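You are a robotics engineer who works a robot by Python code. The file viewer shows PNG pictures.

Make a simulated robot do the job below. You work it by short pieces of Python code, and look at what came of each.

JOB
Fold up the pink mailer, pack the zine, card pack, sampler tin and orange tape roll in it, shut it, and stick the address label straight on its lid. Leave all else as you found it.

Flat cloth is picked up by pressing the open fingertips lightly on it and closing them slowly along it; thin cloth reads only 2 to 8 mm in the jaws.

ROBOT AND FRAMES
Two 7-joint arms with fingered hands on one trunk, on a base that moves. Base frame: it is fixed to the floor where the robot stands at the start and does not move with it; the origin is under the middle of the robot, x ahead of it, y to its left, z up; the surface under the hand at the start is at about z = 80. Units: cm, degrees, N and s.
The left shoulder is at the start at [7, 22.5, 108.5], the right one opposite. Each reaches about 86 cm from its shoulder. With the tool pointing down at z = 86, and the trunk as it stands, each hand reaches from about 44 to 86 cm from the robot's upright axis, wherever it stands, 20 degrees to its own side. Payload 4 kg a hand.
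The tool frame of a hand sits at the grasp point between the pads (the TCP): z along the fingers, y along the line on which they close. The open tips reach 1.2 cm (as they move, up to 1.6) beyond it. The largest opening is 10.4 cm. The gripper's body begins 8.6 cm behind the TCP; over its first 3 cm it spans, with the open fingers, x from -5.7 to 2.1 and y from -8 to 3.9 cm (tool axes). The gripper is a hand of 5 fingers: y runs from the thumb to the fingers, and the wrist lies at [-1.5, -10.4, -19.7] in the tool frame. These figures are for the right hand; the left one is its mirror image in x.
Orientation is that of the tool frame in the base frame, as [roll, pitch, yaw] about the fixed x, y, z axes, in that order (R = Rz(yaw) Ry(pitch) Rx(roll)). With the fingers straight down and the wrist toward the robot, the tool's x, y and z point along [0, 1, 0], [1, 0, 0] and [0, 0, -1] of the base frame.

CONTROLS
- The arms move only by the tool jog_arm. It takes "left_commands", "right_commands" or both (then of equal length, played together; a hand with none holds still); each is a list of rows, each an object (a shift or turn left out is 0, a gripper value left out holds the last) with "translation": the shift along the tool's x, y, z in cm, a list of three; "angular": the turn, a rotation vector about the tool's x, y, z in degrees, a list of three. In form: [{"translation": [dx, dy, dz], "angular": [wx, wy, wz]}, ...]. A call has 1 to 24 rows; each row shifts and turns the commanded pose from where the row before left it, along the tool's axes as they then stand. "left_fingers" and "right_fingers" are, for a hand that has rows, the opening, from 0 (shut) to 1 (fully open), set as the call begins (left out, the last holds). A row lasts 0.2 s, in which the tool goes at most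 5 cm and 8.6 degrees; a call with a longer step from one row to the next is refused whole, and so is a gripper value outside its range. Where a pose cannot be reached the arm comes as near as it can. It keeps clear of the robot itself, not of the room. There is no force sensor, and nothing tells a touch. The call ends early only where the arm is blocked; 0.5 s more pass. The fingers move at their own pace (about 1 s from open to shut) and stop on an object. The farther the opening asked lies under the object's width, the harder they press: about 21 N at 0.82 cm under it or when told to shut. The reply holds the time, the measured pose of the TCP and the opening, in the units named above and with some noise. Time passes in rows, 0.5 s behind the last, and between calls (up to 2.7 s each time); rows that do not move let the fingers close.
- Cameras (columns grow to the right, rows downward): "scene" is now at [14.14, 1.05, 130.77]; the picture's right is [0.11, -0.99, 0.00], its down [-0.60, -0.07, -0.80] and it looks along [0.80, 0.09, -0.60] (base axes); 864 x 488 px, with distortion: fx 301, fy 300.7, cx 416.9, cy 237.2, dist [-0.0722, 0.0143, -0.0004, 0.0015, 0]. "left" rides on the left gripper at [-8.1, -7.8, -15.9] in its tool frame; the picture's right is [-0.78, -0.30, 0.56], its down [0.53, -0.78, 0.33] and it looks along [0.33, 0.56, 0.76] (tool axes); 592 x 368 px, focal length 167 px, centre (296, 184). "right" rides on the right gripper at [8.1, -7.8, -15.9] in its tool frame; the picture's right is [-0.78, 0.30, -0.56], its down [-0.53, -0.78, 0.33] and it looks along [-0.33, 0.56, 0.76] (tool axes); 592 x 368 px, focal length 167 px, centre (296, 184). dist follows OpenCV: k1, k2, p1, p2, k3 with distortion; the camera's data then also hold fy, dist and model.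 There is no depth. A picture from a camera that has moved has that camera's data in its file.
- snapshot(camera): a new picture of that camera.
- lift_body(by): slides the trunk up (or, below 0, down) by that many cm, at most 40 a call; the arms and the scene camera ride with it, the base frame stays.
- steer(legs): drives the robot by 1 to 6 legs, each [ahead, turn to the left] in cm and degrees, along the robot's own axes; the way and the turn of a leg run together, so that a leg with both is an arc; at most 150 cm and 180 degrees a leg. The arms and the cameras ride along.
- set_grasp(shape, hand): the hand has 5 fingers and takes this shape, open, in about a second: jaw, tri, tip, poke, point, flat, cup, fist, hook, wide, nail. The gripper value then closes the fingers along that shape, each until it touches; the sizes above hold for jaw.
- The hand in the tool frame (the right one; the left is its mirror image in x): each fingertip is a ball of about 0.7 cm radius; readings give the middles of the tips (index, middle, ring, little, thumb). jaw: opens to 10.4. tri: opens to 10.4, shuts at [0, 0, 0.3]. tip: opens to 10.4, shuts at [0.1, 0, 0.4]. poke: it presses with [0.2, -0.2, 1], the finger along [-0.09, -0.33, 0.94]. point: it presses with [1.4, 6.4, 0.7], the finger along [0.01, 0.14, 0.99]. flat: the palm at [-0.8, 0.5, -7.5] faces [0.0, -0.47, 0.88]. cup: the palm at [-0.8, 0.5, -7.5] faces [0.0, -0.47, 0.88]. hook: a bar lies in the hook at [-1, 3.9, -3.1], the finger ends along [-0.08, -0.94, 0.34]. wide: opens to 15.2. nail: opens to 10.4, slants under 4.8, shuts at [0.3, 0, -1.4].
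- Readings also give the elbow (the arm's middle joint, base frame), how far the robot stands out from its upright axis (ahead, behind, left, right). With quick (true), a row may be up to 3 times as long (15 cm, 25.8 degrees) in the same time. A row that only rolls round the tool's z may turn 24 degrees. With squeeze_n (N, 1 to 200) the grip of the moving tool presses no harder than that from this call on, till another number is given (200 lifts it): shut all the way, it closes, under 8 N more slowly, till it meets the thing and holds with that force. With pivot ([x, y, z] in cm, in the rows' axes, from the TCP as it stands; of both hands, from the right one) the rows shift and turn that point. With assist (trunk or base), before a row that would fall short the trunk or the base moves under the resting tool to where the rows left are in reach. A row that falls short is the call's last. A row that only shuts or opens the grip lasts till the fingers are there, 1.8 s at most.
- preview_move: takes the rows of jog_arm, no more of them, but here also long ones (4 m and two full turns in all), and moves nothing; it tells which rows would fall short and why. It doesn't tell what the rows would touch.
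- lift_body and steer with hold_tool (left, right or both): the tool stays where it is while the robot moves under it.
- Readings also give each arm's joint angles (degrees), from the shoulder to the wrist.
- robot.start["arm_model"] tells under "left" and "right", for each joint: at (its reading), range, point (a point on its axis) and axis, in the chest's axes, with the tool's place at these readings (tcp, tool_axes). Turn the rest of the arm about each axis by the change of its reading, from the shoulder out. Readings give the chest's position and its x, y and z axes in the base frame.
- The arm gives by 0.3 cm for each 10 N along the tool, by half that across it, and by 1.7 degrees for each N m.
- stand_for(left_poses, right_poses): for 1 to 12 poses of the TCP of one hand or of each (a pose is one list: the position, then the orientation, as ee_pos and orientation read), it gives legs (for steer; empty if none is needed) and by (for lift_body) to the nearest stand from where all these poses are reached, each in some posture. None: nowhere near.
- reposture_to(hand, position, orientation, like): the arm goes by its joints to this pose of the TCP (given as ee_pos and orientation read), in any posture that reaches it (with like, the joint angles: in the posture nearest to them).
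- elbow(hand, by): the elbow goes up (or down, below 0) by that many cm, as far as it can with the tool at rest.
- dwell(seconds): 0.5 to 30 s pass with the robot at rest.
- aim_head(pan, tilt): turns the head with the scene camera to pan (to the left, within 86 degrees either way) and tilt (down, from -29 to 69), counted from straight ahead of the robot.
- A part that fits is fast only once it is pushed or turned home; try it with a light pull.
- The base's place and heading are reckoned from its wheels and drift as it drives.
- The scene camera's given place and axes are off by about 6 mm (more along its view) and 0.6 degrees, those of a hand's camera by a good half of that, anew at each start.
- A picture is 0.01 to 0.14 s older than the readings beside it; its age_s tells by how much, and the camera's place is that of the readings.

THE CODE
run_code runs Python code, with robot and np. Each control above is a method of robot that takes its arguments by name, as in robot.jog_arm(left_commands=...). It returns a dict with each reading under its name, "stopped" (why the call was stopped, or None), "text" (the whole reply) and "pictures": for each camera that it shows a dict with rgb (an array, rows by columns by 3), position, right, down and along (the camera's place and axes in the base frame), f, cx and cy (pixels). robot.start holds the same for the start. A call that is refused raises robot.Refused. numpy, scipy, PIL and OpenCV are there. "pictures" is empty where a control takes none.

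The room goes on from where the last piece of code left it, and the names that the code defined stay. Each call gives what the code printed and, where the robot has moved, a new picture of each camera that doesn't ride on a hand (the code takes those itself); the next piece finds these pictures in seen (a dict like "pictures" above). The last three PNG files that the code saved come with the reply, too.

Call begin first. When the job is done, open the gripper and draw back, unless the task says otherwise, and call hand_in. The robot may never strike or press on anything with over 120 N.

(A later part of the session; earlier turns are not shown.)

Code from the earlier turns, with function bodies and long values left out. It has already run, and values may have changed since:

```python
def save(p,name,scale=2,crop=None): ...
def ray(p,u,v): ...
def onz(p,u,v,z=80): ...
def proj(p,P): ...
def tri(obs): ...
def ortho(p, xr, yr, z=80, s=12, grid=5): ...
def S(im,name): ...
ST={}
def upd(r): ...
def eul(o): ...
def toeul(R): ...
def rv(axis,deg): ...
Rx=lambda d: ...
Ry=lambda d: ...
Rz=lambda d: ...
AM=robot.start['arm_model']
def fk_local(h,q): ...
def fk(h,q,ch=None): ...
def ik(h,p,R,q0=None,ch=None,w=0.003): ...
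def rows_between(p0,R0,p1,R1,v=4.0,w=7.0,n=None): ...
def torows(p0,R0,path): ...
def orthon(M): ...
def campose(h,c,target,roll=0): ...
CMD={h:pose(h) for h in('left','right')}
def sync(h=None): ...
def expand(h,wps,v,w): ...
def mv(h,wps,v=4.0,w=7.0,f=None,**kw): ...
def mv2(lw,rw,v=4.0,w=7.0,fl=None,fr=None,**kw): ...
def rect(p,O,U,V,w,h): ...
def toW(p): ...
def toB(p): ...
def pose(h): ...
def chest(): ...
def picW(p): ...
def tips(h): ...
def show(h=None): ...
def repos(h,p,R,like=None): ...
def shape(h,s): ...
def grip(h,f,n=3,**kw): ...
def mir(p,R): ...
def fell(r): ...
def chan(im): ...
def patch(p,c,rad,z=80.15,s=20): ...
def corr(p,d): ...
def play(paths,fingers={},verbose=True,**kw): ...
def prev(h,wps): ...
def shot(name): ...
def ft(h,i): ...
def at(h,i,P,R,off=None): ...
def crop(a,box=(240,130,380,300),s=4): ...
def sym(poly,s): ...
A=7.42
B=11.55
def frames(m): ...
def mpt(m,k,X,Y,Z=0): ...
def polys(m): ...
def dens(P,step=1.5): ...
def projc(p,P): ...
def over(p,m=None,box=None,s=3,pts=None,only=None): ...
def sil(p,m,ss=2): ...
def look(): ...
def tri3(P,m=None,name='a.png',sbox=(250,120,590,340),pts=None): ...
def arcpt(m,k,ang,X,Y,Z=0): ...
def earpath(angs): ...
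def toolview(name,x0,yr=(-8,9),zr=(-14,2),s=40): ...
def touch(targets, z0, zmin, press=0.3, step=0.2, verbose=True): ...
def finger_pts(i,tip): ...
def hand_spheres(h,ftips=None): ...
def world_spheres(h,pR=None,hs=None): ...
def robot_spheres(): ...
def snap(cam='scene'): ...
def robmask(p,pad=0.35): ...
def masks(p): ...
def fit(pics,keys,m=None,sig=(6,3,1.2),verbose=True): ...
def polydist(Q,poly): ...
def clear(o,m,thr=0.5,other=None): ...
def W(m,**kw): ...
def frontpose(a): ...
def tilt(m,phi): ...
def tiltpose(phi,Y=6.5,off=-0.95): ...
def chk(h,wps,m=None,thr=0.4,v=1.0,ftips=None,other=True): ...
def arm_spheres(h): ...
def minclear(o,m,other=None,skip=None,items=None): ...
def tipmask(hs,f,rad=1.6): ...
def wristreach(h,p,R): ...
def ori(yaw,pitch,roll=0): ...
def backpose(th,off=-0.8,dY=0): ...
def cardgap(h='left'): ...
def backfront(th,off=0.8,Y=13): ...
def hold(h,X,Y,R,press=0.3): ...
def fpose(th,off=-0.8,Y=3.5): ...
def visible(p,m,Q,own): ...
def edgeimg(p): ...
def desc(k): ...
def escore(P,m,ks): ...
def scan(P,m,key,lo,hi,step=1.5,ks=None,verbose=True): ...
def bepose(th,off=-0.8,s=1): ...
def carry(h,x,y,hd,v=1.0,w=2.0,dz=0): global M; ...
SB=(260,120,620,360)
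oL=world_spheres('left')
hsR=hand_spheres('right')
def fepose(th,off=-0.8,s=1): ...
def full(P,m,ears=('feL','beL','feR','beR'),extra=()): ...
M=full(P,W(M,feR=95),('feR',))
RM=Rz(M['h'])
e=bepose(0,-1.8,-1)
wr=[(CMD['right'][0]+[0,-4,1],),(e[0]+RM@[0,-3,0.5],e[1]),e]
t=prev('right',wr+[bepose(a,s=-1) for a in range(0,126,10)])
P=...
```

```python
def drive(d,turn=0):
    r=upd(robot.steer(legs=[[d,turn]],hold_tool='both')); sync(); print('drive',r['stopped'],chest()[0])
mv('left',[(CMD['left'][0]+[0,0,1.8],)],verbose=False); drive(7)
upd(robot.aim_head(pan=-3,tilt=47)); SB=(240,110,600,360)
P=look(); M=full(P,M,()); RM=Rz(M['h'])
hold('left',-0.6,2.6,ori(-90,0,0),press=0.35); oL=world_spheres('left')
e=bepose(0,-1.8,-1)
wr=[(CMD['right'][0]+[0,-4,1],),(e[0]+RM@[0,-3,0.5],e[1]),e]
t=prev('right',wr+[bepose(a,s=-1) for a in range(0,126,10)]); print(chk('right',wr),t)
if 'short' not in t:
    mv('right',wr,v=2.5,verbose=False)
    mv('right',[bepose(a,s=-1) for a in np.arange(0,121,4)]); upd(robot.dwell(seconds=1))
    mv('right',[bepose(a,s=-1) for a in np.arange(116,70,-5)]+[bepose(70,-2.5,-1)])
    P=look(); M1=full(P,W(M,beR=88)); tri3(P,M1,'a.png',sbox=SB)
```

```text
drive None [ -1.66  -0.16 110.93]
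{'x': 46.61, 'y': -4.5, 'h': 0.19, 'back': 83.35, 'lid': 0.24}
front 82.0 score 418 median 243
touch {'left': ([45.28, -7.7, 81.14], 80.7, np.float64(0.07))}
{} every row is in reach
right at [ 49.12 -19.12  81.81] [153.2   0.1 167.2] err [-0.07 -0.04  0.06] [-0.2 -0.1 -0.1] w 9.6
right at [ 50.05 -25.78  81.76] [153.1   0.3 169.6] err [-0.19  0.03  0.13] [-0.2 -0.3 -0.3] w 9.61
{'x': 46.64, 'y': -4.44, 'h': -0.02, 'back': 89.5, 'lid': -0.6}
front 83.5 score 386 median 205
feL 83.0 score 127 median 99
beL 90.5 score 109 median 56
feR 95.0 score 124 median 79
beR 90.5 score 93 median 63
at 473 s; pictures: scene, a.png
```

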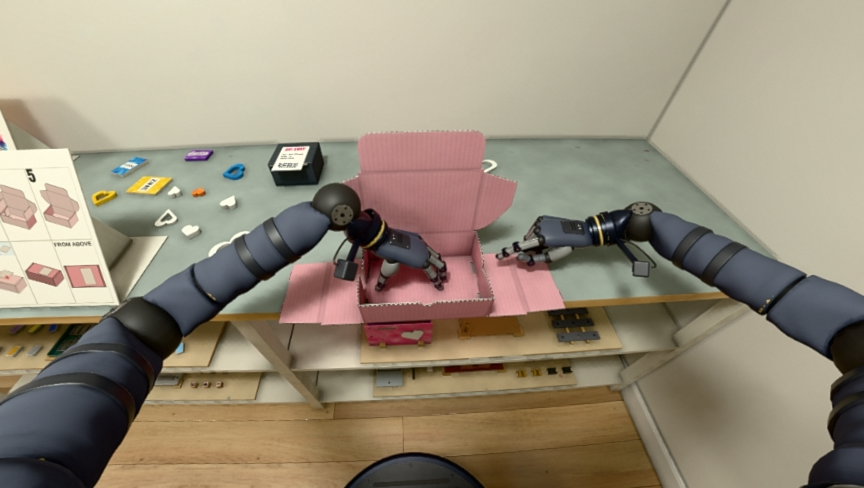

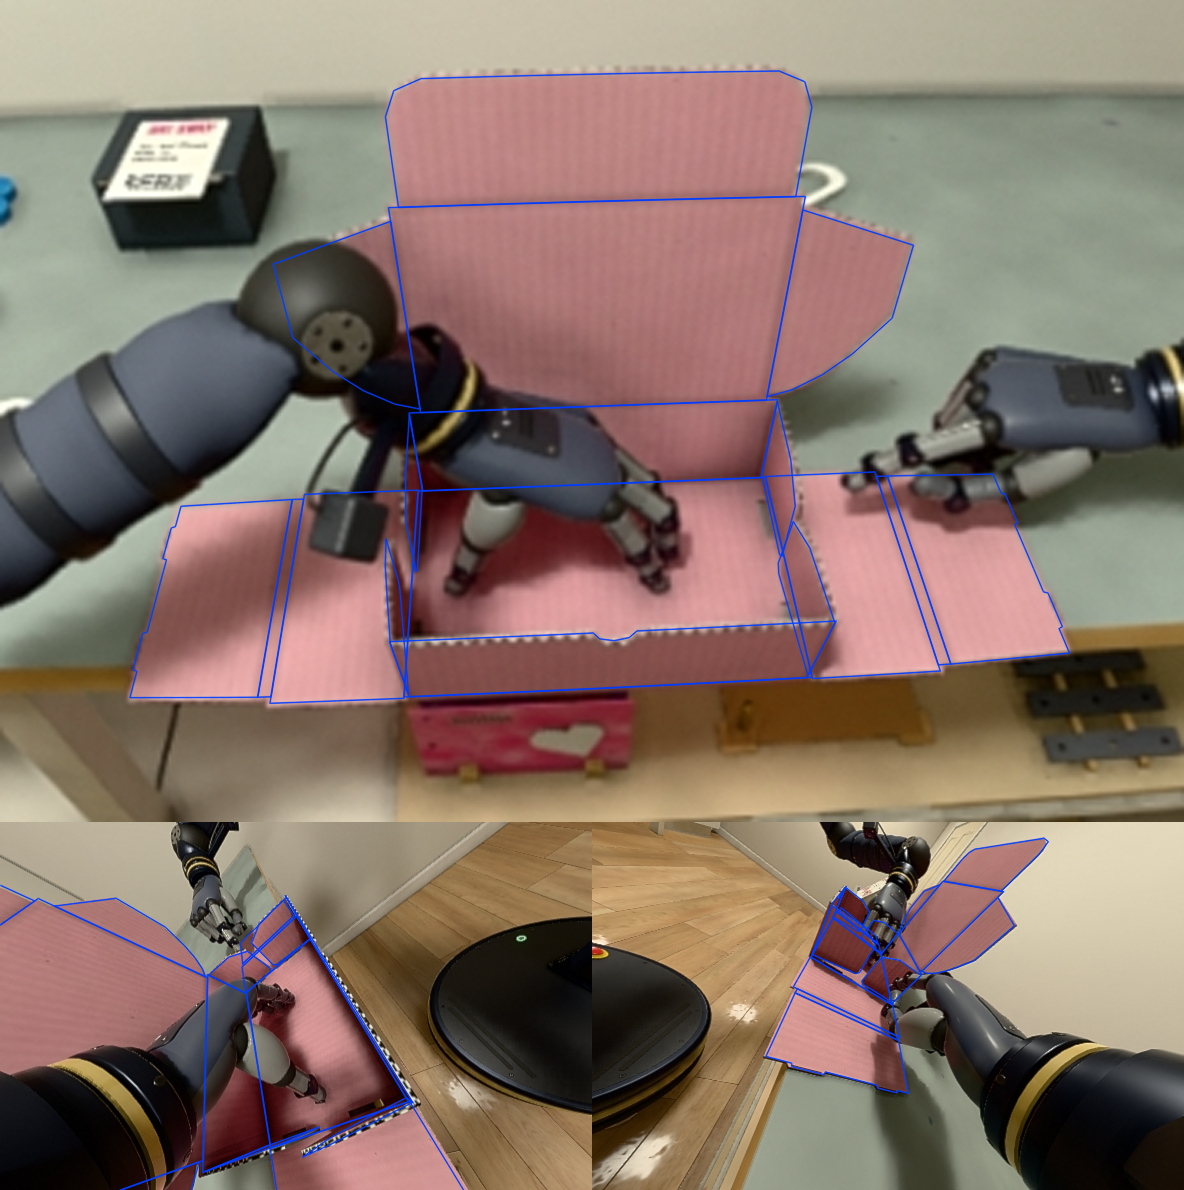

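```python
M=M1; RM=Rz(M['h'])
# table edge in the present frame
p=P[0]; col=ortho(p,(36,48),(-60,-40),80,20,0).astype(float).mean(1); g=col[:,0]-col[:,2]; print('edge',48-np.argmax(np.diff(g))/20)
mv('left',[(CMD['left'][0]+[0,0,9],),(mpt(M,'base',-0.6,9.1,10),)],v=3,verbose=False)
print(clear(world_spheres('left',(mpt(M,'base',-0.6,9.1,1.05),ori(-90,0,0))),M,1.2))
hold('left',-0.6,9.1,ori(-90,0,0),press=0.35); oL=world_spheres('left')
# nudge the lid
Rb=ori(55,20,0)
def lidfront(th,off): return at('right',0,arcpt(M,'back',th,A+15,-9,off),Rb)
wr=[(CMD['right'][0]+[-3,-2,9],),lidfront(89,3),lidfront(89,1)]
print(chk('right',wr),prev('right',wr))
mv('right',wr+[lidfront(86,.9),lidfront(82,.9),lidfront(86,1),lidfront(89,3)],v=2,verbose=False)
mv('right',[(np.array([38,-32,92.]),ori(45,20,0))],verbose=False)
shape('right','nail'); grip('right',0.42,verbose=False); hsR=hand_spheres('right')
P=look(); M=full(P,M); RM=Rz(M['h'])
def wingpose(a,s=-1,off=-0.95):
    h='left' if s>0 else 'right'; n='RL'[s>0]
    X=np.interp(a,[7,25],[-5.9,-1.5]); R=ori(-s*np.interp(a,[7,25],[45,85]),np.interp(a,[0,25,80],[28,22,8]),0)
    return at(h,4,mpt(W(M,**{'o'+n:a}),'i'+n,X,s*25.9,off),R)
for a in(0,7,15,25,45,70,88): print(a,clear(world_spheres('right',wingpose(a),hsR),W(M,oR=a),0.6,oL))
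e=wingpose(-1); wr=[(e[0]+[-2.5,-1.5,4],e[1]),(e[0]+[-2.5,-1.5,0],e[1]),e]
print(chk('right',wr),prev('right',wr+[wingpose(a) for a in range(0,89,8)]))
```

```text
edge 41.3
{'base:idx': -0.0, 'base:mid': -0.1, 'base:ring': 0.3, 'feL:thumb': -0.2, 'oL:thumb': -0.0, 'table:idx': 0.2, 'table:mid': 0.1, 'table:ring': 0.5, 'table:thumb': 0.2}
touch {'left': ([45.35, -1.15, 81.14], 80.7, np.float64(-0.04))}
{'dR:lit': -0.7, 'lid:idx': 0.2, 'dR:ring': -0.0} every row is in reach
{'x': 46.51, 'y': -4.55, 'h': 0.43, 'back': 83.41, 'lid': -0.64}
front 83.5 score 393 median 217
feL 84.5 score 137 median 95
beL 87.5 score 31 median 19
feR 93.5 score 141 median 95
beR 87.5 score 133 median 98
0 {'iR:thumb': 0.0, 'table:thumb': -0.1}
7 {'iR:thumb': 0.0, 'table:thumb': 0.4}
15 {'iR:thumb': 0.0}
25 {'iR:thumb': 0.0}
45 {'iR:thumb': 0.0}
70 {'iR:thumb': 0.0}
88 {'iR:thumb': 0.0}
{'iR:thumb': 0.2, 'table:thumb': -0.1} right hand would fall short: row 2, 3, 4, 5 (row 2: joint 3, 5 at its end (1 is at the shoulder); short by 2.2 cm and 0.0 degrees; another posture of the arm reaches the last pose; with assist the robot looks for a place from which the rows are in reach)
at 487 s; pictures: scene
```

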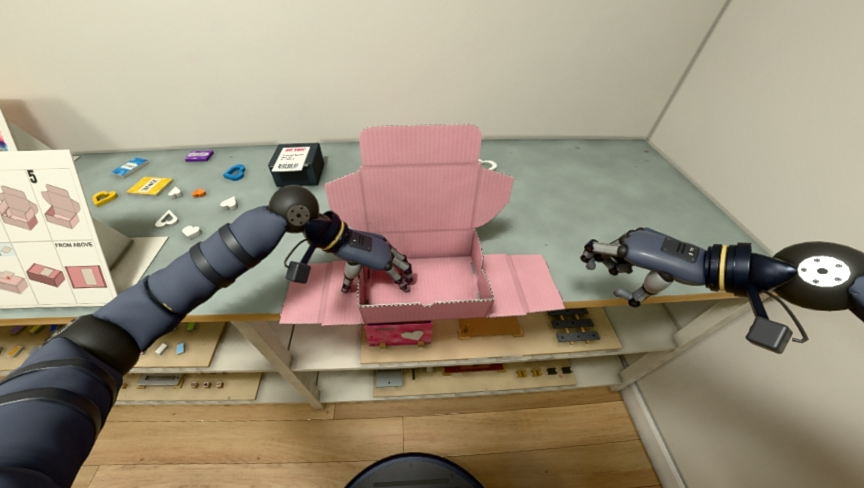

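```python
show()
def ikall(h,p,R,n=30,seed=0):
    rg=np.array(AM[h]['range']); rng=np.random.RandomState(seed); out=[]
    mid=rg.mean(1); half=(rg[:,1]-rg[:,0])/2
    for i in range(n):
        q,e=ik(h,p,R,rng.uniform(rg[:,0]*.7,rg[:,1]*.7))
        if e<0.1:
            el=fk(h,q)[2][3]; out.append((round(float((half-abs(q-mid)).min())),q.round(),el.round()))
    return sorted(out,key=lambda x:-x[0])
for o in ikall('right',*wingpose(0))[:10]: print(o)
print()
for o in ikall('right',*wingpose(60))[:6]: print(o)
```

```text
left [45.9   4.7  81.41] [179.1  -0.2   0.1] w 10.2 jaw q [ 52.4  34.3 -57.7 101.2  82.7 -71.9 -35.9] elb [28.57 39.29 94.6 ]
right [ 37.8  -31.93  92.08] [160.1   0.2 134.9] w 4.4 nail q [ 76.  105.4 -87.2 129.  123.5 -29.7 -45.5] elb [ -1.53 -54.94 112.84]
(29, array([ 17.,  84., -51., 115.,  -9.,  11.,  72.]), array([  8., -56., 107.]))
(29, array([ 35.,  85., -71., 115.,   2.,  11.,  62.]), array([  8., -56., 108.]))
(29, array([-17.,  48.,   8., 115.,  93., -44., -50.]), array([  1., -48.,  90.]))
(29, array([-14.,  39.,  13., 115.,  87., -54., -50.]), array([  1., -44.,  86.]))
(29, array([ 12.,  84., -46., 115., -13.,  11.,  76.]), array([  7., -56., 107.]))
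(29, array([ 15.,  84., -49., 115., -11.,  11.,  74.]), array([  8., -56., 107.]))
(29, array([ 32.,  85., -67., 115.,   0.,  11.,  64.]), array([  8., -56., 108.]))
(29, array([-16.,  48.,   9., 115.,  93., -45., -50.]), array([  1., -47.,  90.]))
(29, array([-16.,  47.,   9., 115.,  92., -46., -50.]), array([  1., -47.,  89.]))
(29, array([-13.,  35.,  16., 115.,  85., -59., -50.]), array([  1., -42.,  85.]))

(40, array([ 53.,  61., -47., 104., -65.,  71., 127.]), array([ 20., -51., 102.]))
(40, array([ 79.,  67., -82., 104., -52.,  59., 119.]), array([ 20., -52., 109.]))
(40, array([ 54.,  61., -48., 104., -65.,  70., 126.]), array([ 20., -51., 102.]))
(40, array([ 51.,  60., -44., 104., -67.,  72., 127.]), array([ 20., -51., 101.]))
(40, array([ 85.,  67., -89., 104., -50.,  57., 117.]), array([ 20., -52., 110.]))
(40, array([ 71.,  66., -71., 104., -56.,  62., 121.]), array([ 20., -52., 107.]))
at 487 s; pictures: none, as the robot has not moved
```

```python
r=upd(robot.elbow(hand='right',by=-16)); sync('right'); show('right')
def wingpose(a,s=-1,off=-0.95):
    h='left' if s>0 else 'right'; n='RL'[s>0]
    X=np.interp(a,[7,25],[-6.25,-1.5]); R=ori(-s*np.interp(a,[7,25],[45,85]),np.interp(a,[0,25,80],[28,22,8]),0)
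    return at(h,4,mpt(W(M,**{'o'+n:a}),'i'+n,X,s*25.9,off),R)
e=wingpose(-1); wr=[(e[0]+[-2.5,-1.5,4],e[1]),(e[0]+[-2.5,-1.5,0],e[1]),e]
t=prev('right',wr+[wingpose(a) for a in range(0,89,8)]); print(chk('right',wr),t)
if 'short' not in t:
    mv('right',wr,v=1.5)
    mv('right',[wingpose(a) for a in np.arange(1,41,2)]); show('right')
    P=look(); M1=fit(P,['x','y','h','oR','iR'],W(M,oR=39),sig=(3,1.2)); tri3(P,M1,'a.png',sbox=SB)
```

```text
right [ 37.85 -31.99  92.  ] [160.1   0.2 134.9] w 4.39 nail q [ 148.4  119.  -139.7  129.    99.4  -57.8  -29.7] elb [ -1.54 -52.41  97.34]
{'iR:thumb': 0.3, 'table:thumb': 0.3} right hand would fall short: row 2, 3, 4, 5 (row 2: joint 3, 5 at its end (1 is at the shoulder); short by 2.2 cm and 0.0 degrees; another posture of the arm reaches the last pose; with assist the robot looks for a place from which the rows are in reach)
at 489 s; pictures: scene
```

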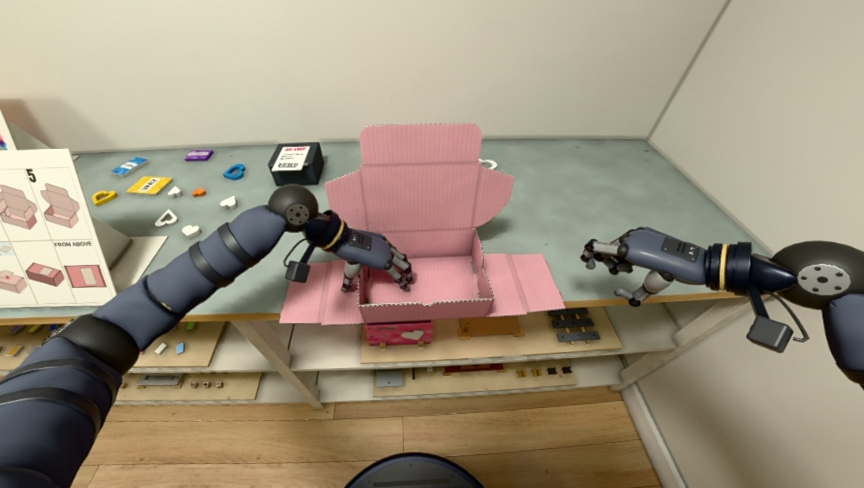

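```python
r=upd(robot.elbow(hand='right',by=16)); sync('right'); show('right')
pT=np.array([38,-34,94.]); RT=ori(45,24,0)
qT,err=ik('right',pT,RT,[-8,55,0,118,95,-42,-50],w=0.01); print(qT,err,fk('right',qT)[2][3])
q0=np.array(ST['right_joint angles'])
for t in np.linspace(0,1,6): print(fk('right',q0+(qT-q0)*t)[0],fk('right',q0+(qT-q0)*t)[2][3])
```

```text
right [ 37.88 -32.01  92.05] [160.1   0.2 134.9] w 4.39 nail q [ 79.8 105.2 -90.8 128.9 122.2 -30.2 -44.9] elb [ -1.79 -54.88 112.56]
[-22.51  53.09  41.2  125.27 101.65 -67.62 -34.42] 0.018900003790231396 [ -0.73 -49.94  93.48]
[ 37.81 -31.94  92.05] [ -1.58 -55.13 112.55]
[ 39.1  -27.05  93.4 ] [  4.66 -55.83 112.62]
[ 39.81 -22.42  94.73] [  9.07 -55.54 108.9 ]
[ 40.36 -21.05  96.07] [  9.91 -54.42 102.98]
[ 40.53 -24.9   96.16] [  6.48 -52.57  97.07]
[ 38.02 -34.    93.99] [ -0.73 -49.94  93.48]
at 491 s; pictures: scene
```

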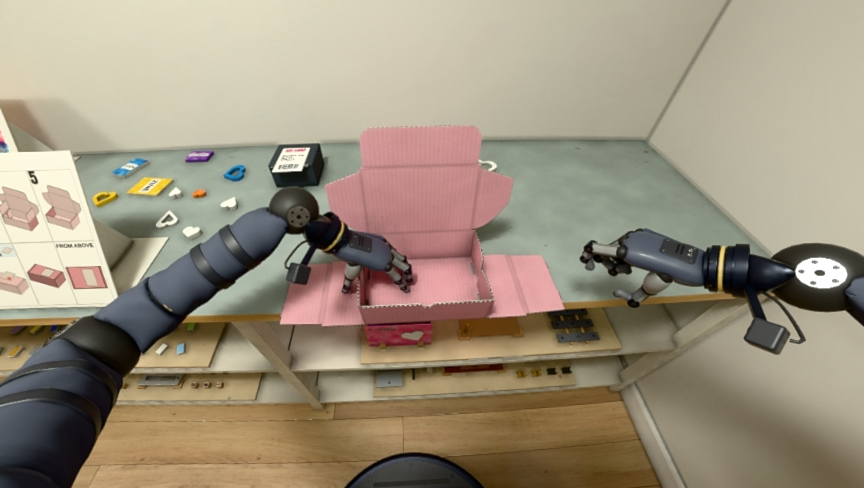

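```python
r=repos('right',pT,RT,qT); show()
t=prev('right',wr+[wingpose(a) for a in range(0,89,8)]); print(chk('right',wr),t)
if 'short' not in t:
    mv('right',wr,v=1.5)
    mv('right',[wingpose(a) for a in np.arange(1,41,2)]); show('right')
    P=look(); M1=fit(P,['x','y','h','oR','iR'],W(M,oR=39),sig=(3,1.2)); tri3(P,M1,'a.png',sbox=SB)
```

```text
left [45.87  4.66 81.37] [179.   -0.3   0.1] w 9.53 jaw q [ 52.1  34.3 -57.8 101.2  82.6 -71.5 -36.2] elb [28.34 39.25 94.91]
right [ 37.93 -34.02  93.86] [156.    0.3 135.5] w 4.39 nail q [-33.3  59.3  45.  125.2 106.8 -58.7 -37.3] elb [ -2.18 -52.    97.59]
{'iR:thumb': 0.3, 'table:thumb': 0.3} every row is in reach
right at [ 42.78 -28.03  79.21] [152.1  -0.2 135.8] err [-0.04  0.02  0.14] [0.1 0.2 0.4] w 4.39
right at [ 45.49 -24.44  88.  ] [161.2  -0.1 175.5] err [ 0.05  0.06 -0.  ] [0.4 0.1 0.1] w 4.39
right [ 45.49 -24.44  88.  ] [161.2  -0.1 175.5] w 4.39 nail q [ 29.7  51.8 -18.3  97.8 108.5 -83.4 -61.3] elb [ 16.88 -48.48  94.18]
{'x': 46.59, 'y': -4.51, 'h': 0.59, 'oR': 32.41, 'iR': 16.32}
at 506 s; pictures: scene, a.png
```

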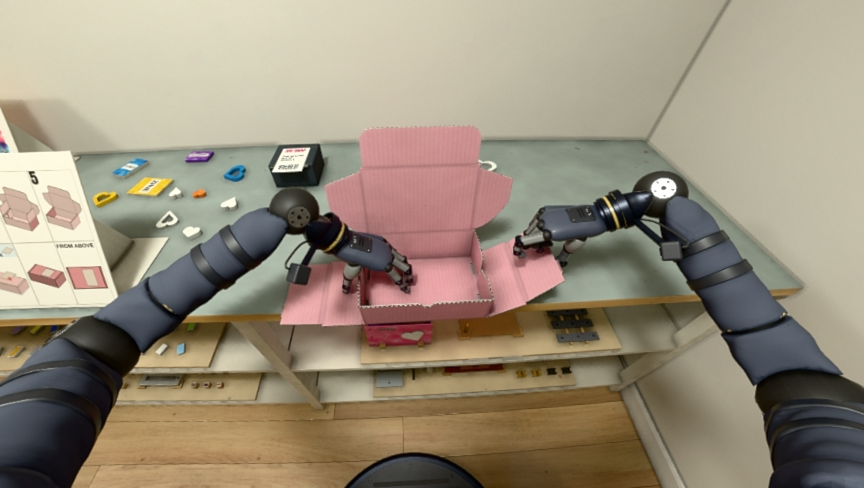

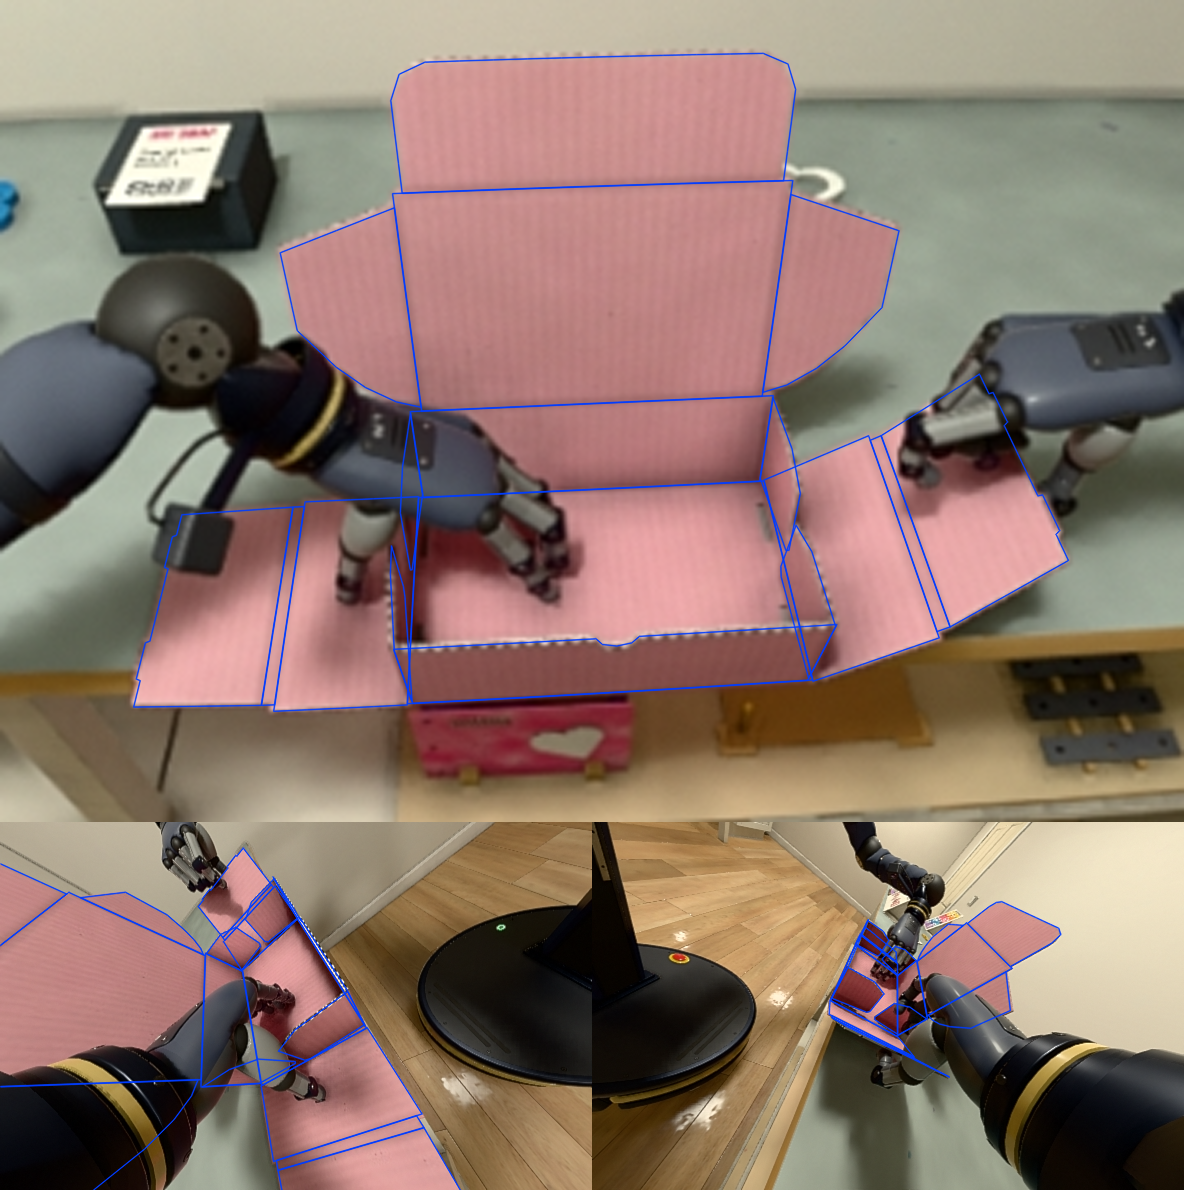

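```python
def bp(Y,z,X=-1.5): return mpt(M,'base',X,Y,z)
def thumbarc(a,s=-1):
    h='left' if s>0 else 'right'
    r=np.interp(a,[39,60],[14.35,13.0]); t=np.radians(a)
    Y=B+r*np.cos(t)+0.95*np.sin(t); z=r*np.sin(t)-0.95*np.cos(t)
    return at(h,4,bp(s*Y,z),ori(-s*np.interp(a,[39,60],[85,90]),np.interp(a,[39,90],[19,15]),0))
def thumbroll(psi,s=-1):
    h='left' if s>0 else 'right'; t=np.radians(psi); rho=5.6
    return at(h,4,bp(s*(11.3-rho*np.sin(t)),7.5+rho*np.cos(t)),ori(-s*90,np.interp(psi,[0,90],[15,25]),0))
oL=world_spheres('left')
for a in (50,70,88): print(a,clear(world_spheres('right',thumbarc(a),hsR),W(M,oR=a-8,iR=20),0.6,oL))
for ps_ in (0,30,60,80): print(ps_,clear(world_spheres('right',thumbroll(ps_),hsR),W(M,oR=90,sR=(ps_+12)/2,iR=(ps_+12)/2),1.0,oL))
path=[thumbarc(a) for a in np.arange(41,89,2.5)]+[thumbroll(p_) for p_ in np.arange(-10,31,5)]
t=prev('right',path); print(t)
if 'short' not in t:
    mv('right',path)
    P=look(); M1=fit(P,['x','y','h','oR','sR','iR'],W(M,oR=88,sR=20,iR=22),sig=(3,1.2)); tri3(P,M1,'a.png',sbox=SB)
```

```text
50 {'iR:thumb': 0.1}
70 {'iR:thumb': -0.1}
88 {'iR:mid': 0.5, 'iR:ring': 0.3, 'iR:thumb': -0.1}
0 {'iR:mid': 0.5, 'iR:ring': 0.2, 'iR:lit': 0.9, 'iR:thumb': -0.1}
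30 {'iR:mid': 0.7, 'iR:thumb': -0.3}
60 {'iR:thumb': -0.4}
80 {'iR:thumb': -0.4}
every row is in reach
right at [45.47 -9.76 92.17] [ 161.8   -0.3 -179.8] err [ 0.15 -0.07  0.2 ] [-0.1  0.3 -0.2] w 4.4
{'x': 46.62, 'y': -4.49, 'h': 0.63, 'oR': 89.3, 'sR': 20.54, 'iR': 25.39}
at 516 s; pictures: scene, a.png
```

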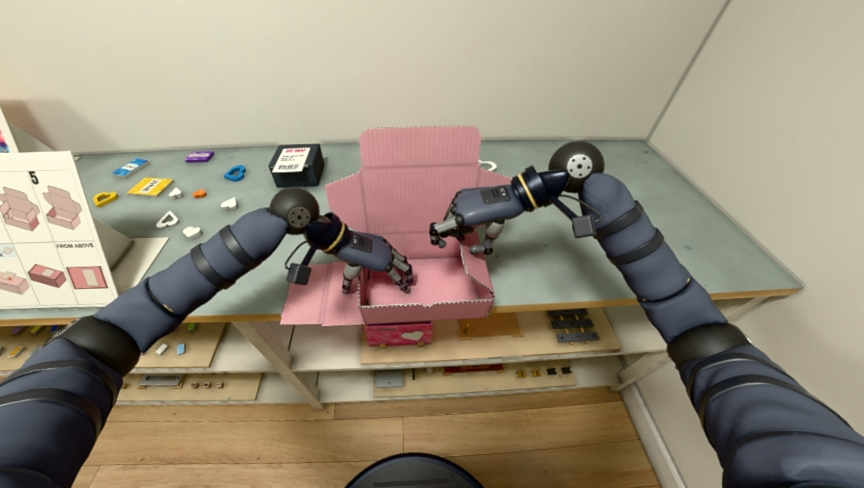

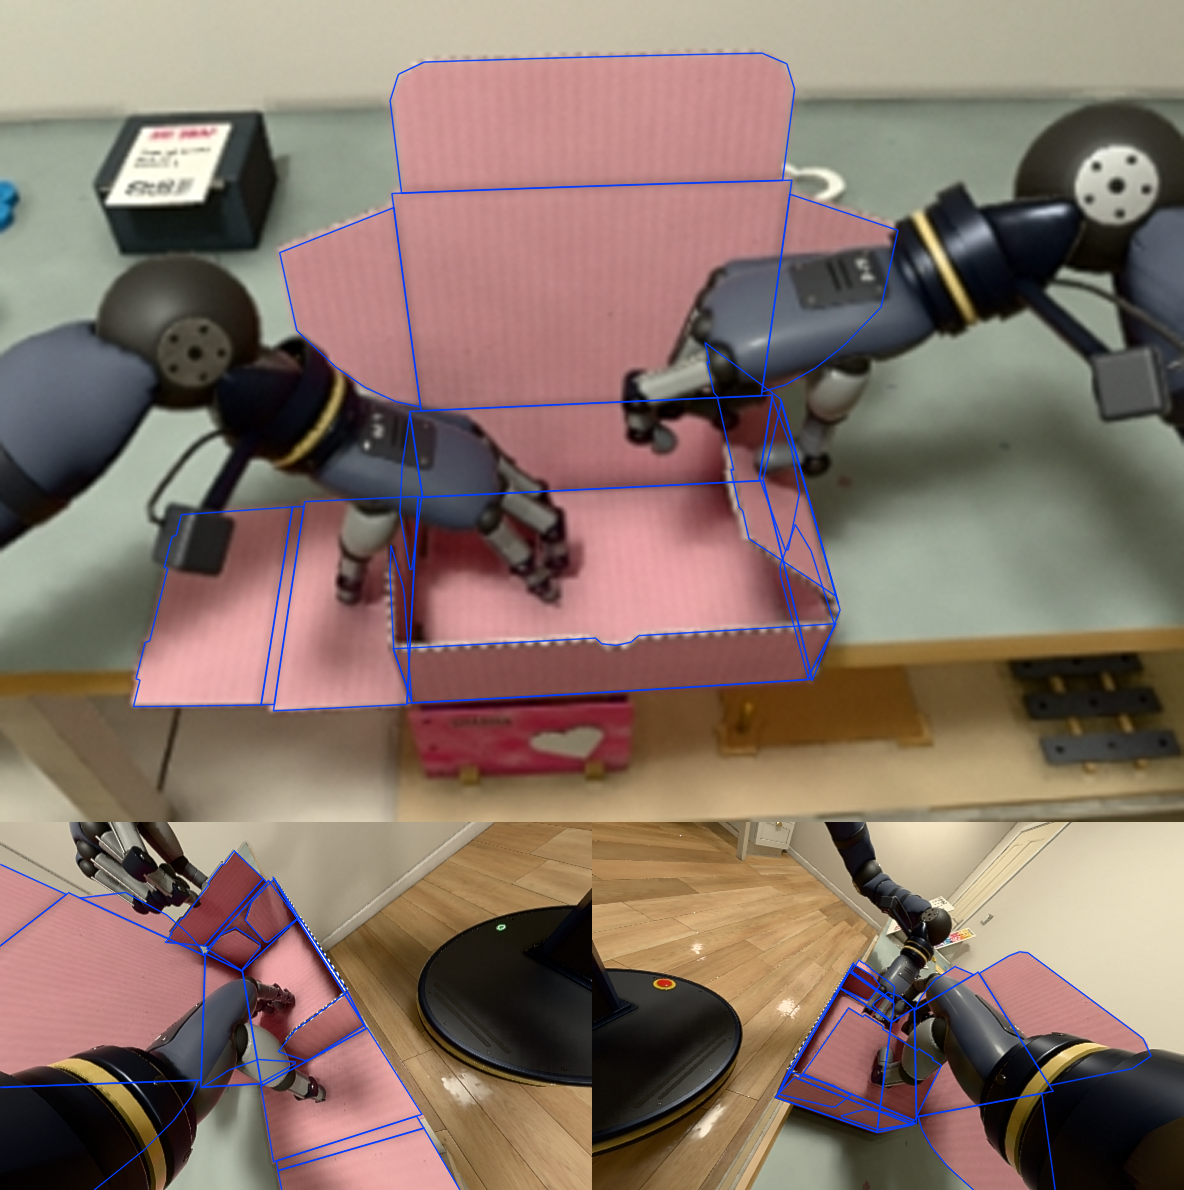

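```python
M=W(M,x=M1['x'],y=M1['y'],h=M1['h']); RM=Rz(M['h'])
for ps_ in (90,100): print(ps_,clear(world_spheres('right',thumbroll(ps_),hsR),W(M,oR=90,sR=(ps_+16)/2,iR=(ps_+16)/2),1.5,oL))
mv('right',[thumbroll(p_) for p_ in np.arange(35,91,5)]); upd(robot.dwell(seconds=3))
P=look(); M1=W(M,oR=89,sR=52,iR=54); M1=scan(P,M1,'oR',70,100); M1=scan(P,M1,'iR',30,80); tri3(P,M1,'a.png',sbox=SB)
mv('right',[thumbroll(p_) for p_ in np.arange(80,19,-10)]+[at('right',4,bp(-17,17),ori(90,15,0))],v=1.5)
P=look(); M1=W(M,oR=60,sR=30,iR=30); M1=fit(P,['oR','iR'],M1); M1=scan(P,M1,'iR',0,80); tri3(P,M1,'b.png',sbox=SB)
```

```text
90 {'sR:thumb': 1.2, 'iR:thumb': -0.6}
100 {'feR:thumb': 1.2, 'oR:thumb': 1.3, 'sR:thumb': 0.6, 'iR:thumb': -0.9}
right at [45.35 -7.01 87.74] [ 155.2    0.1 -179.4] err [ 0.09 -0.07  0.28] [-0.2 -0.1 -0. ] w 4.36
oR 88.0 score 277 median 161
iR 70.5 score 110 median 68
right at [ 45.38 -18.16  96.45] [ 164.8   -0.1 -179.5] err [ 0.03  0.05 -0.01] [ 0.2  0.1 -0.1] w 4.35
{'oR': 69.29, 'iR': 54.26}
iR 55.5 score 212 median 94
at 532 s; pictures: scene, a.png, b.png
```

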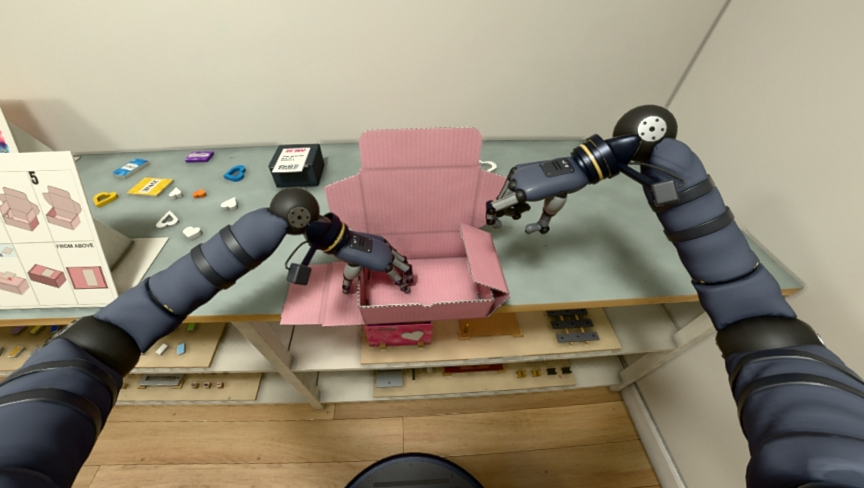

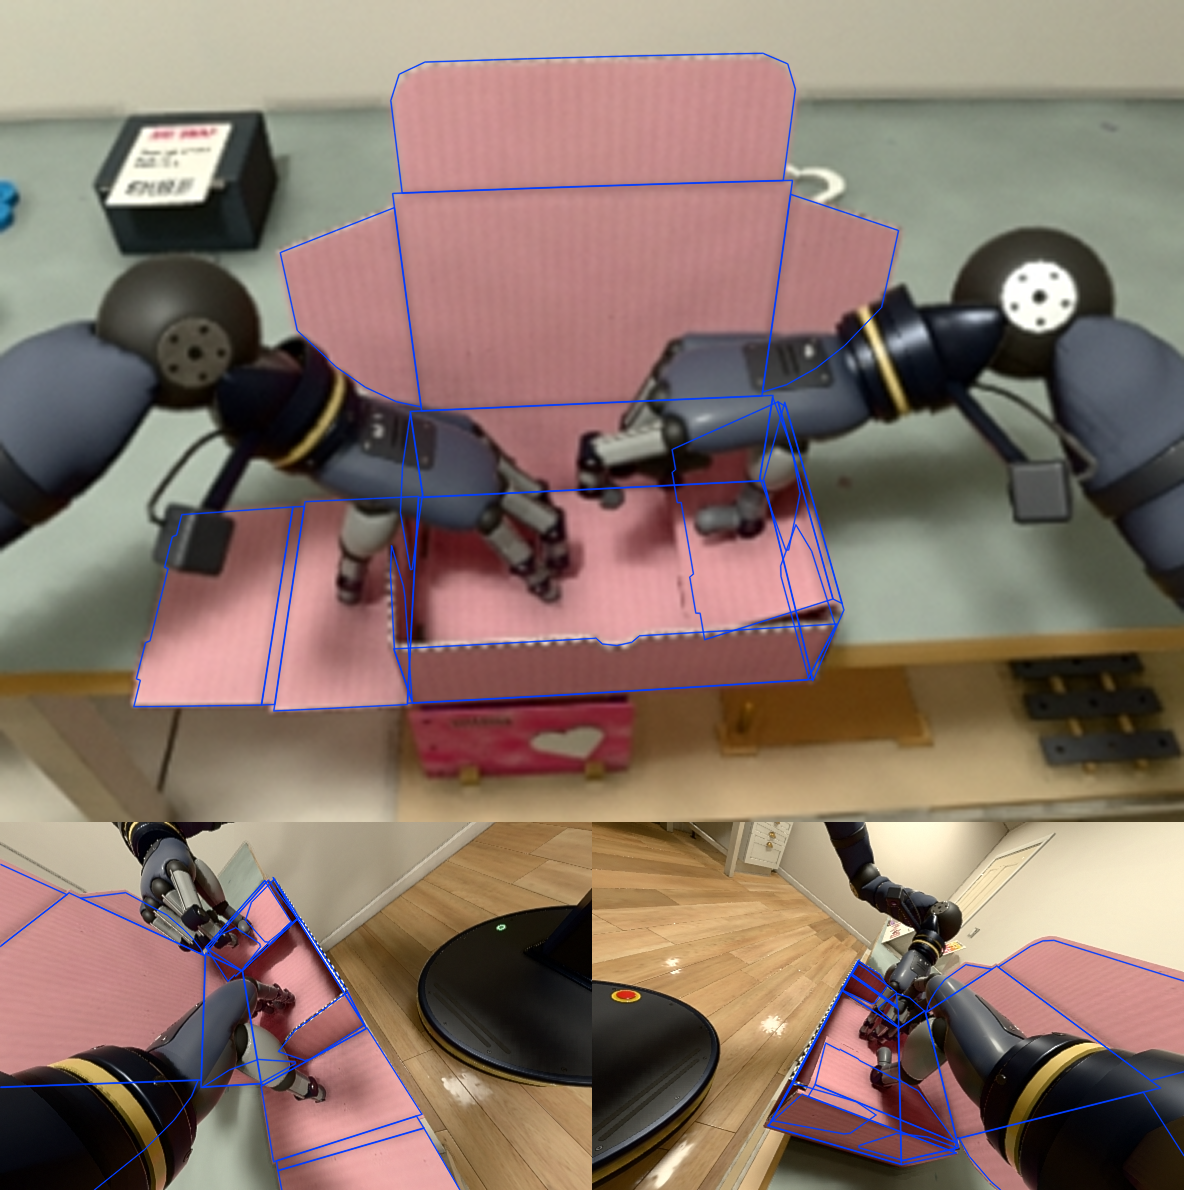

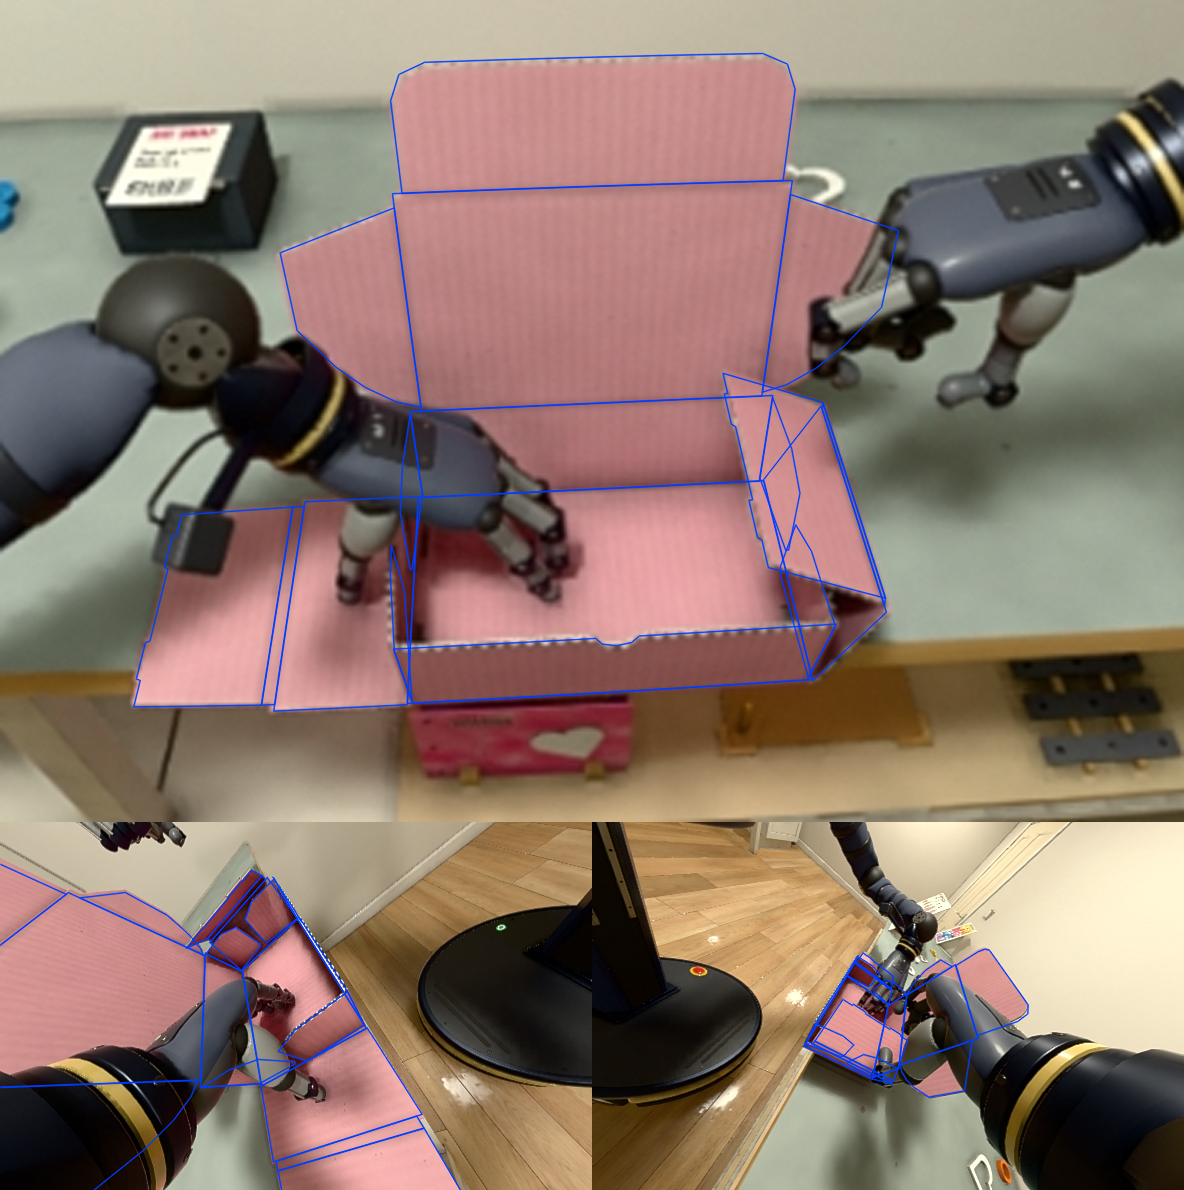

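```python
M=M1
mv('right',[(CMD['right'][0]+[0,-4,2],)],verbose=False)
shape('right','jaw')
JT={}
for o in (0.1,0.3,0.5,0.65,0.8):
    pass
grip('right',0.63,verbose=False); JT[0.63]=np.array(ST['right_fingertips']); print(JT)
def jawtips(o):
    op=np.array([[0.6,5.9,0.3],[-1.1,5.9,0.4],[-2.8,6,0],[-4.3,5.7,-1.9],[0,-6,0.2]]); sh=np.array([[0.6,0.7,0.4],[-1.1,0.7,0.4],[-2.7,0.8,0],[-4.2,1,-1.2],[0,-0.8,0.3]])
    return sh+(op-sh)*o
def rollstate(al,be,rt,rf,s=-1,X=-0.7,gapf=0.0):
    n='RL'[s>0]; m=W(M,**{'o'+n:al,'s'+n:be/2,'i'+n:be/2})
    T=mpt(m,'o'+n,X,s*(B+rt),-0.95); F=mpt(m,'i'+n,X,s*(19.8+rf),-0.85-gapf)
    d=np.linalg.norm(F-T); pitch=np.degrees(np.arcsin((F[2]-T[2])/d)); o=(d-1.5)/10.4
    R=ori(-s*90,pitch,0); f=jawtips(o)
    return (T-R@f[4],R),o,m,pitch
STATES=[(69,85,5.6,5.3,1.0),(80,87,5.6,5.4,0.6),(90,92,5.4,5.4,0),(90,107,4.8,5.4,0),(90,122,4.1,5.4,0),(90,137,3.5,5.4,0),(90,150,3.0,5.4,0),(90,161,2.7,5.4,0),(90,171,2.5,5.3,0),(90,180,2.4,5.2,0)]
for st in STATES:
    pR,o,m,pitch=rollstate(*st[:4],gapf=st[4]); print(st,round(o,2),round(pitch),clear(world_spheres('right',pR,hand_spheres('right',jawtips(o))),m,0.5,oL))
print(prev('right',[rollstate(*st[:4],gapf=st[4])[0] for st in STATES]))
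```

```text
{0.63: array([[ 0.63,  3.92,  0.4 ],
       [-1.12,  4.01,  0.39],
       [-2.88,  4.06,  0.09],
       [-4.2 ,  4.32, -1.17],
       [-0.06, -4.02,  0.24]])}
(69, 85, 5.6, 5.3, 1.0) 0.64 57 {'oR:thumb': 0.0}
(80, 87, 5.6, 5.4, 0.6) 0.62 42 {'oR:thumb': 0.0}
(90, 92, 5.4, 5.4, 0) 0.59 25 {'oR:thumb': 0.0, 'iR:idx': -0.0, 'iR:mid': -0.1, 'iR:ring': 0.3}
(90, 107, 4.8, 5.4, 0) 0.56 19 {'oR:thumb': 0.0, 'iR:idx': -0.0, 'iR:mid': -0.1, 'iR:ring': 0.3}
(90, 122, 4.1, 5.4, 0) 0.51 14 {'oR:thumb': 0.0, 'iR:idx': 0.0, 'iR:mid': -0.0, 'iR:ring': 0.3}
(90, 137, 3.5, 5.4, 0) 0.43 9 {'oR:thumb': 0.0, 'iR:idx': 0.0, 'iR:mid': -0.0, 'iR:ring': 0.3}
(90, 150, 3.0, 5.4, 0) 0.35 5 {'oR:thumb': 0.0, 'iR:idx': 0.0, 'iR:mid': 0.0, 'iR:ring': 0.3}
(90, 161, 2.7, 5.4, 0) 0.26 1 {'oR:thumb': 0.0, 'iR:idx': 0.0, 'iR:mid': 0.0, 'iR:ring': 0.2}
(90, 171, 2.5, 5.3, 0) 0.18 -1 {'oR:thumb': 0.0, 'iR:idx': 0.1, 'iR:mid': 0.1, 'iR:ring': 0.2}
(90, 180, 2.4, 5.2, 0) 0.1 -2 {'feR:idx': 0.1, 'oR:thumb': 0.0, 'iR:idx': 0.1, 'iR:mid': 0.1, 'iR:ring': 0.2, 'iR:lit': 0.4}
every row is in reach
at 539 s; pictures: scene
```

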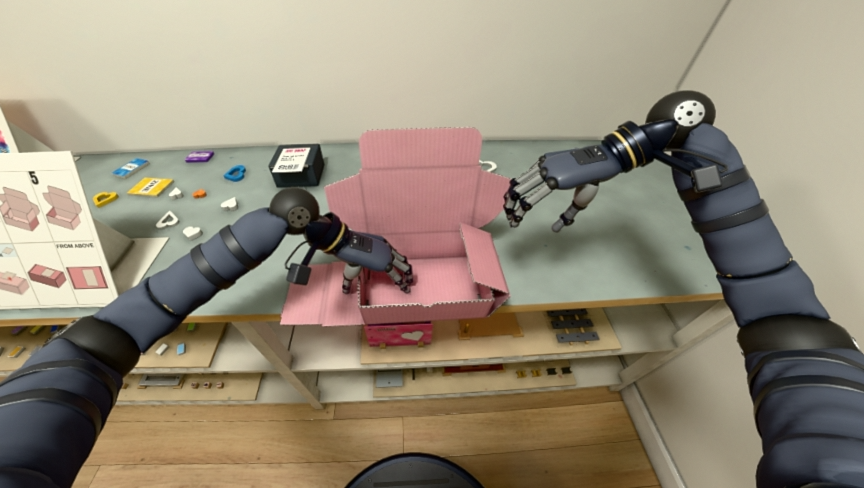

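```python
STATES[0]=(69,85,5.6,5.3,0.5)
pR,o,m,pitch=rollstate(*STATES[0][:4],gapf=0.5)
wr=[(pR[0]+[0,-4,4],pR[1]),(pR[0]+[0,-1,1],pR[1]),pR]
print(chk('right',wr,thr=0.2))
mv('right',wr,v=2,w=6,f=o); show('right')
for st in STATES[1:7]:
    pR,o,m,pitch=rollstate(*st[:4],gapf=st[4]); mv('right',[pR],v=0.6,w=4,f=o,verbose=False)
    print(st,ST['right_width'],pose('right')[0]-pR[0])
P=look(); tri3(P,m,'a.png',sbox=SB)
save(P[1],'b.png',4,(200,20,420,220))
```

```text
{'oR:thumb': 0.1}
right at [ 46.03 -16.78  88.56] [ 126.1   -0.3 -179.5] err [-0.02 -0.    0.17] [ 0.1  0.3 -0.1] w 6.43
right [ 46.03 -16.78  88.56] [ 126.1   -0.3 -179.5] w 6.43 jaw q [ 22.2  34.2 -11.   85.6 126.3 -84.1 -77.5] elb [ 17.41 -41.23  86.74]
(80, 87, 5.6, 5.4, 0.6) 6.61 [0.03 0.01 0.14]
(90, 92, 5.4, 5.4, 0) 5.72 [-0.04 -0.05  0.14]
(90, 107, 4.8, 5.4, 0) 5.91 [-0.02 -0.    0.09]
(90, 122, 4.1, 5.4, 0) 4.98 [ 0.03 -0.02  0.2 ]
(90, 137, 3.5, 5.4, 0) 4.2 [-0.12 -0.09  0.31]
(90, 150, 3.0, 5.4, 0) 3.41 [ 0.1  -0.19  0.31]
at 553 s; pictures: scene, a.png, b.png
```

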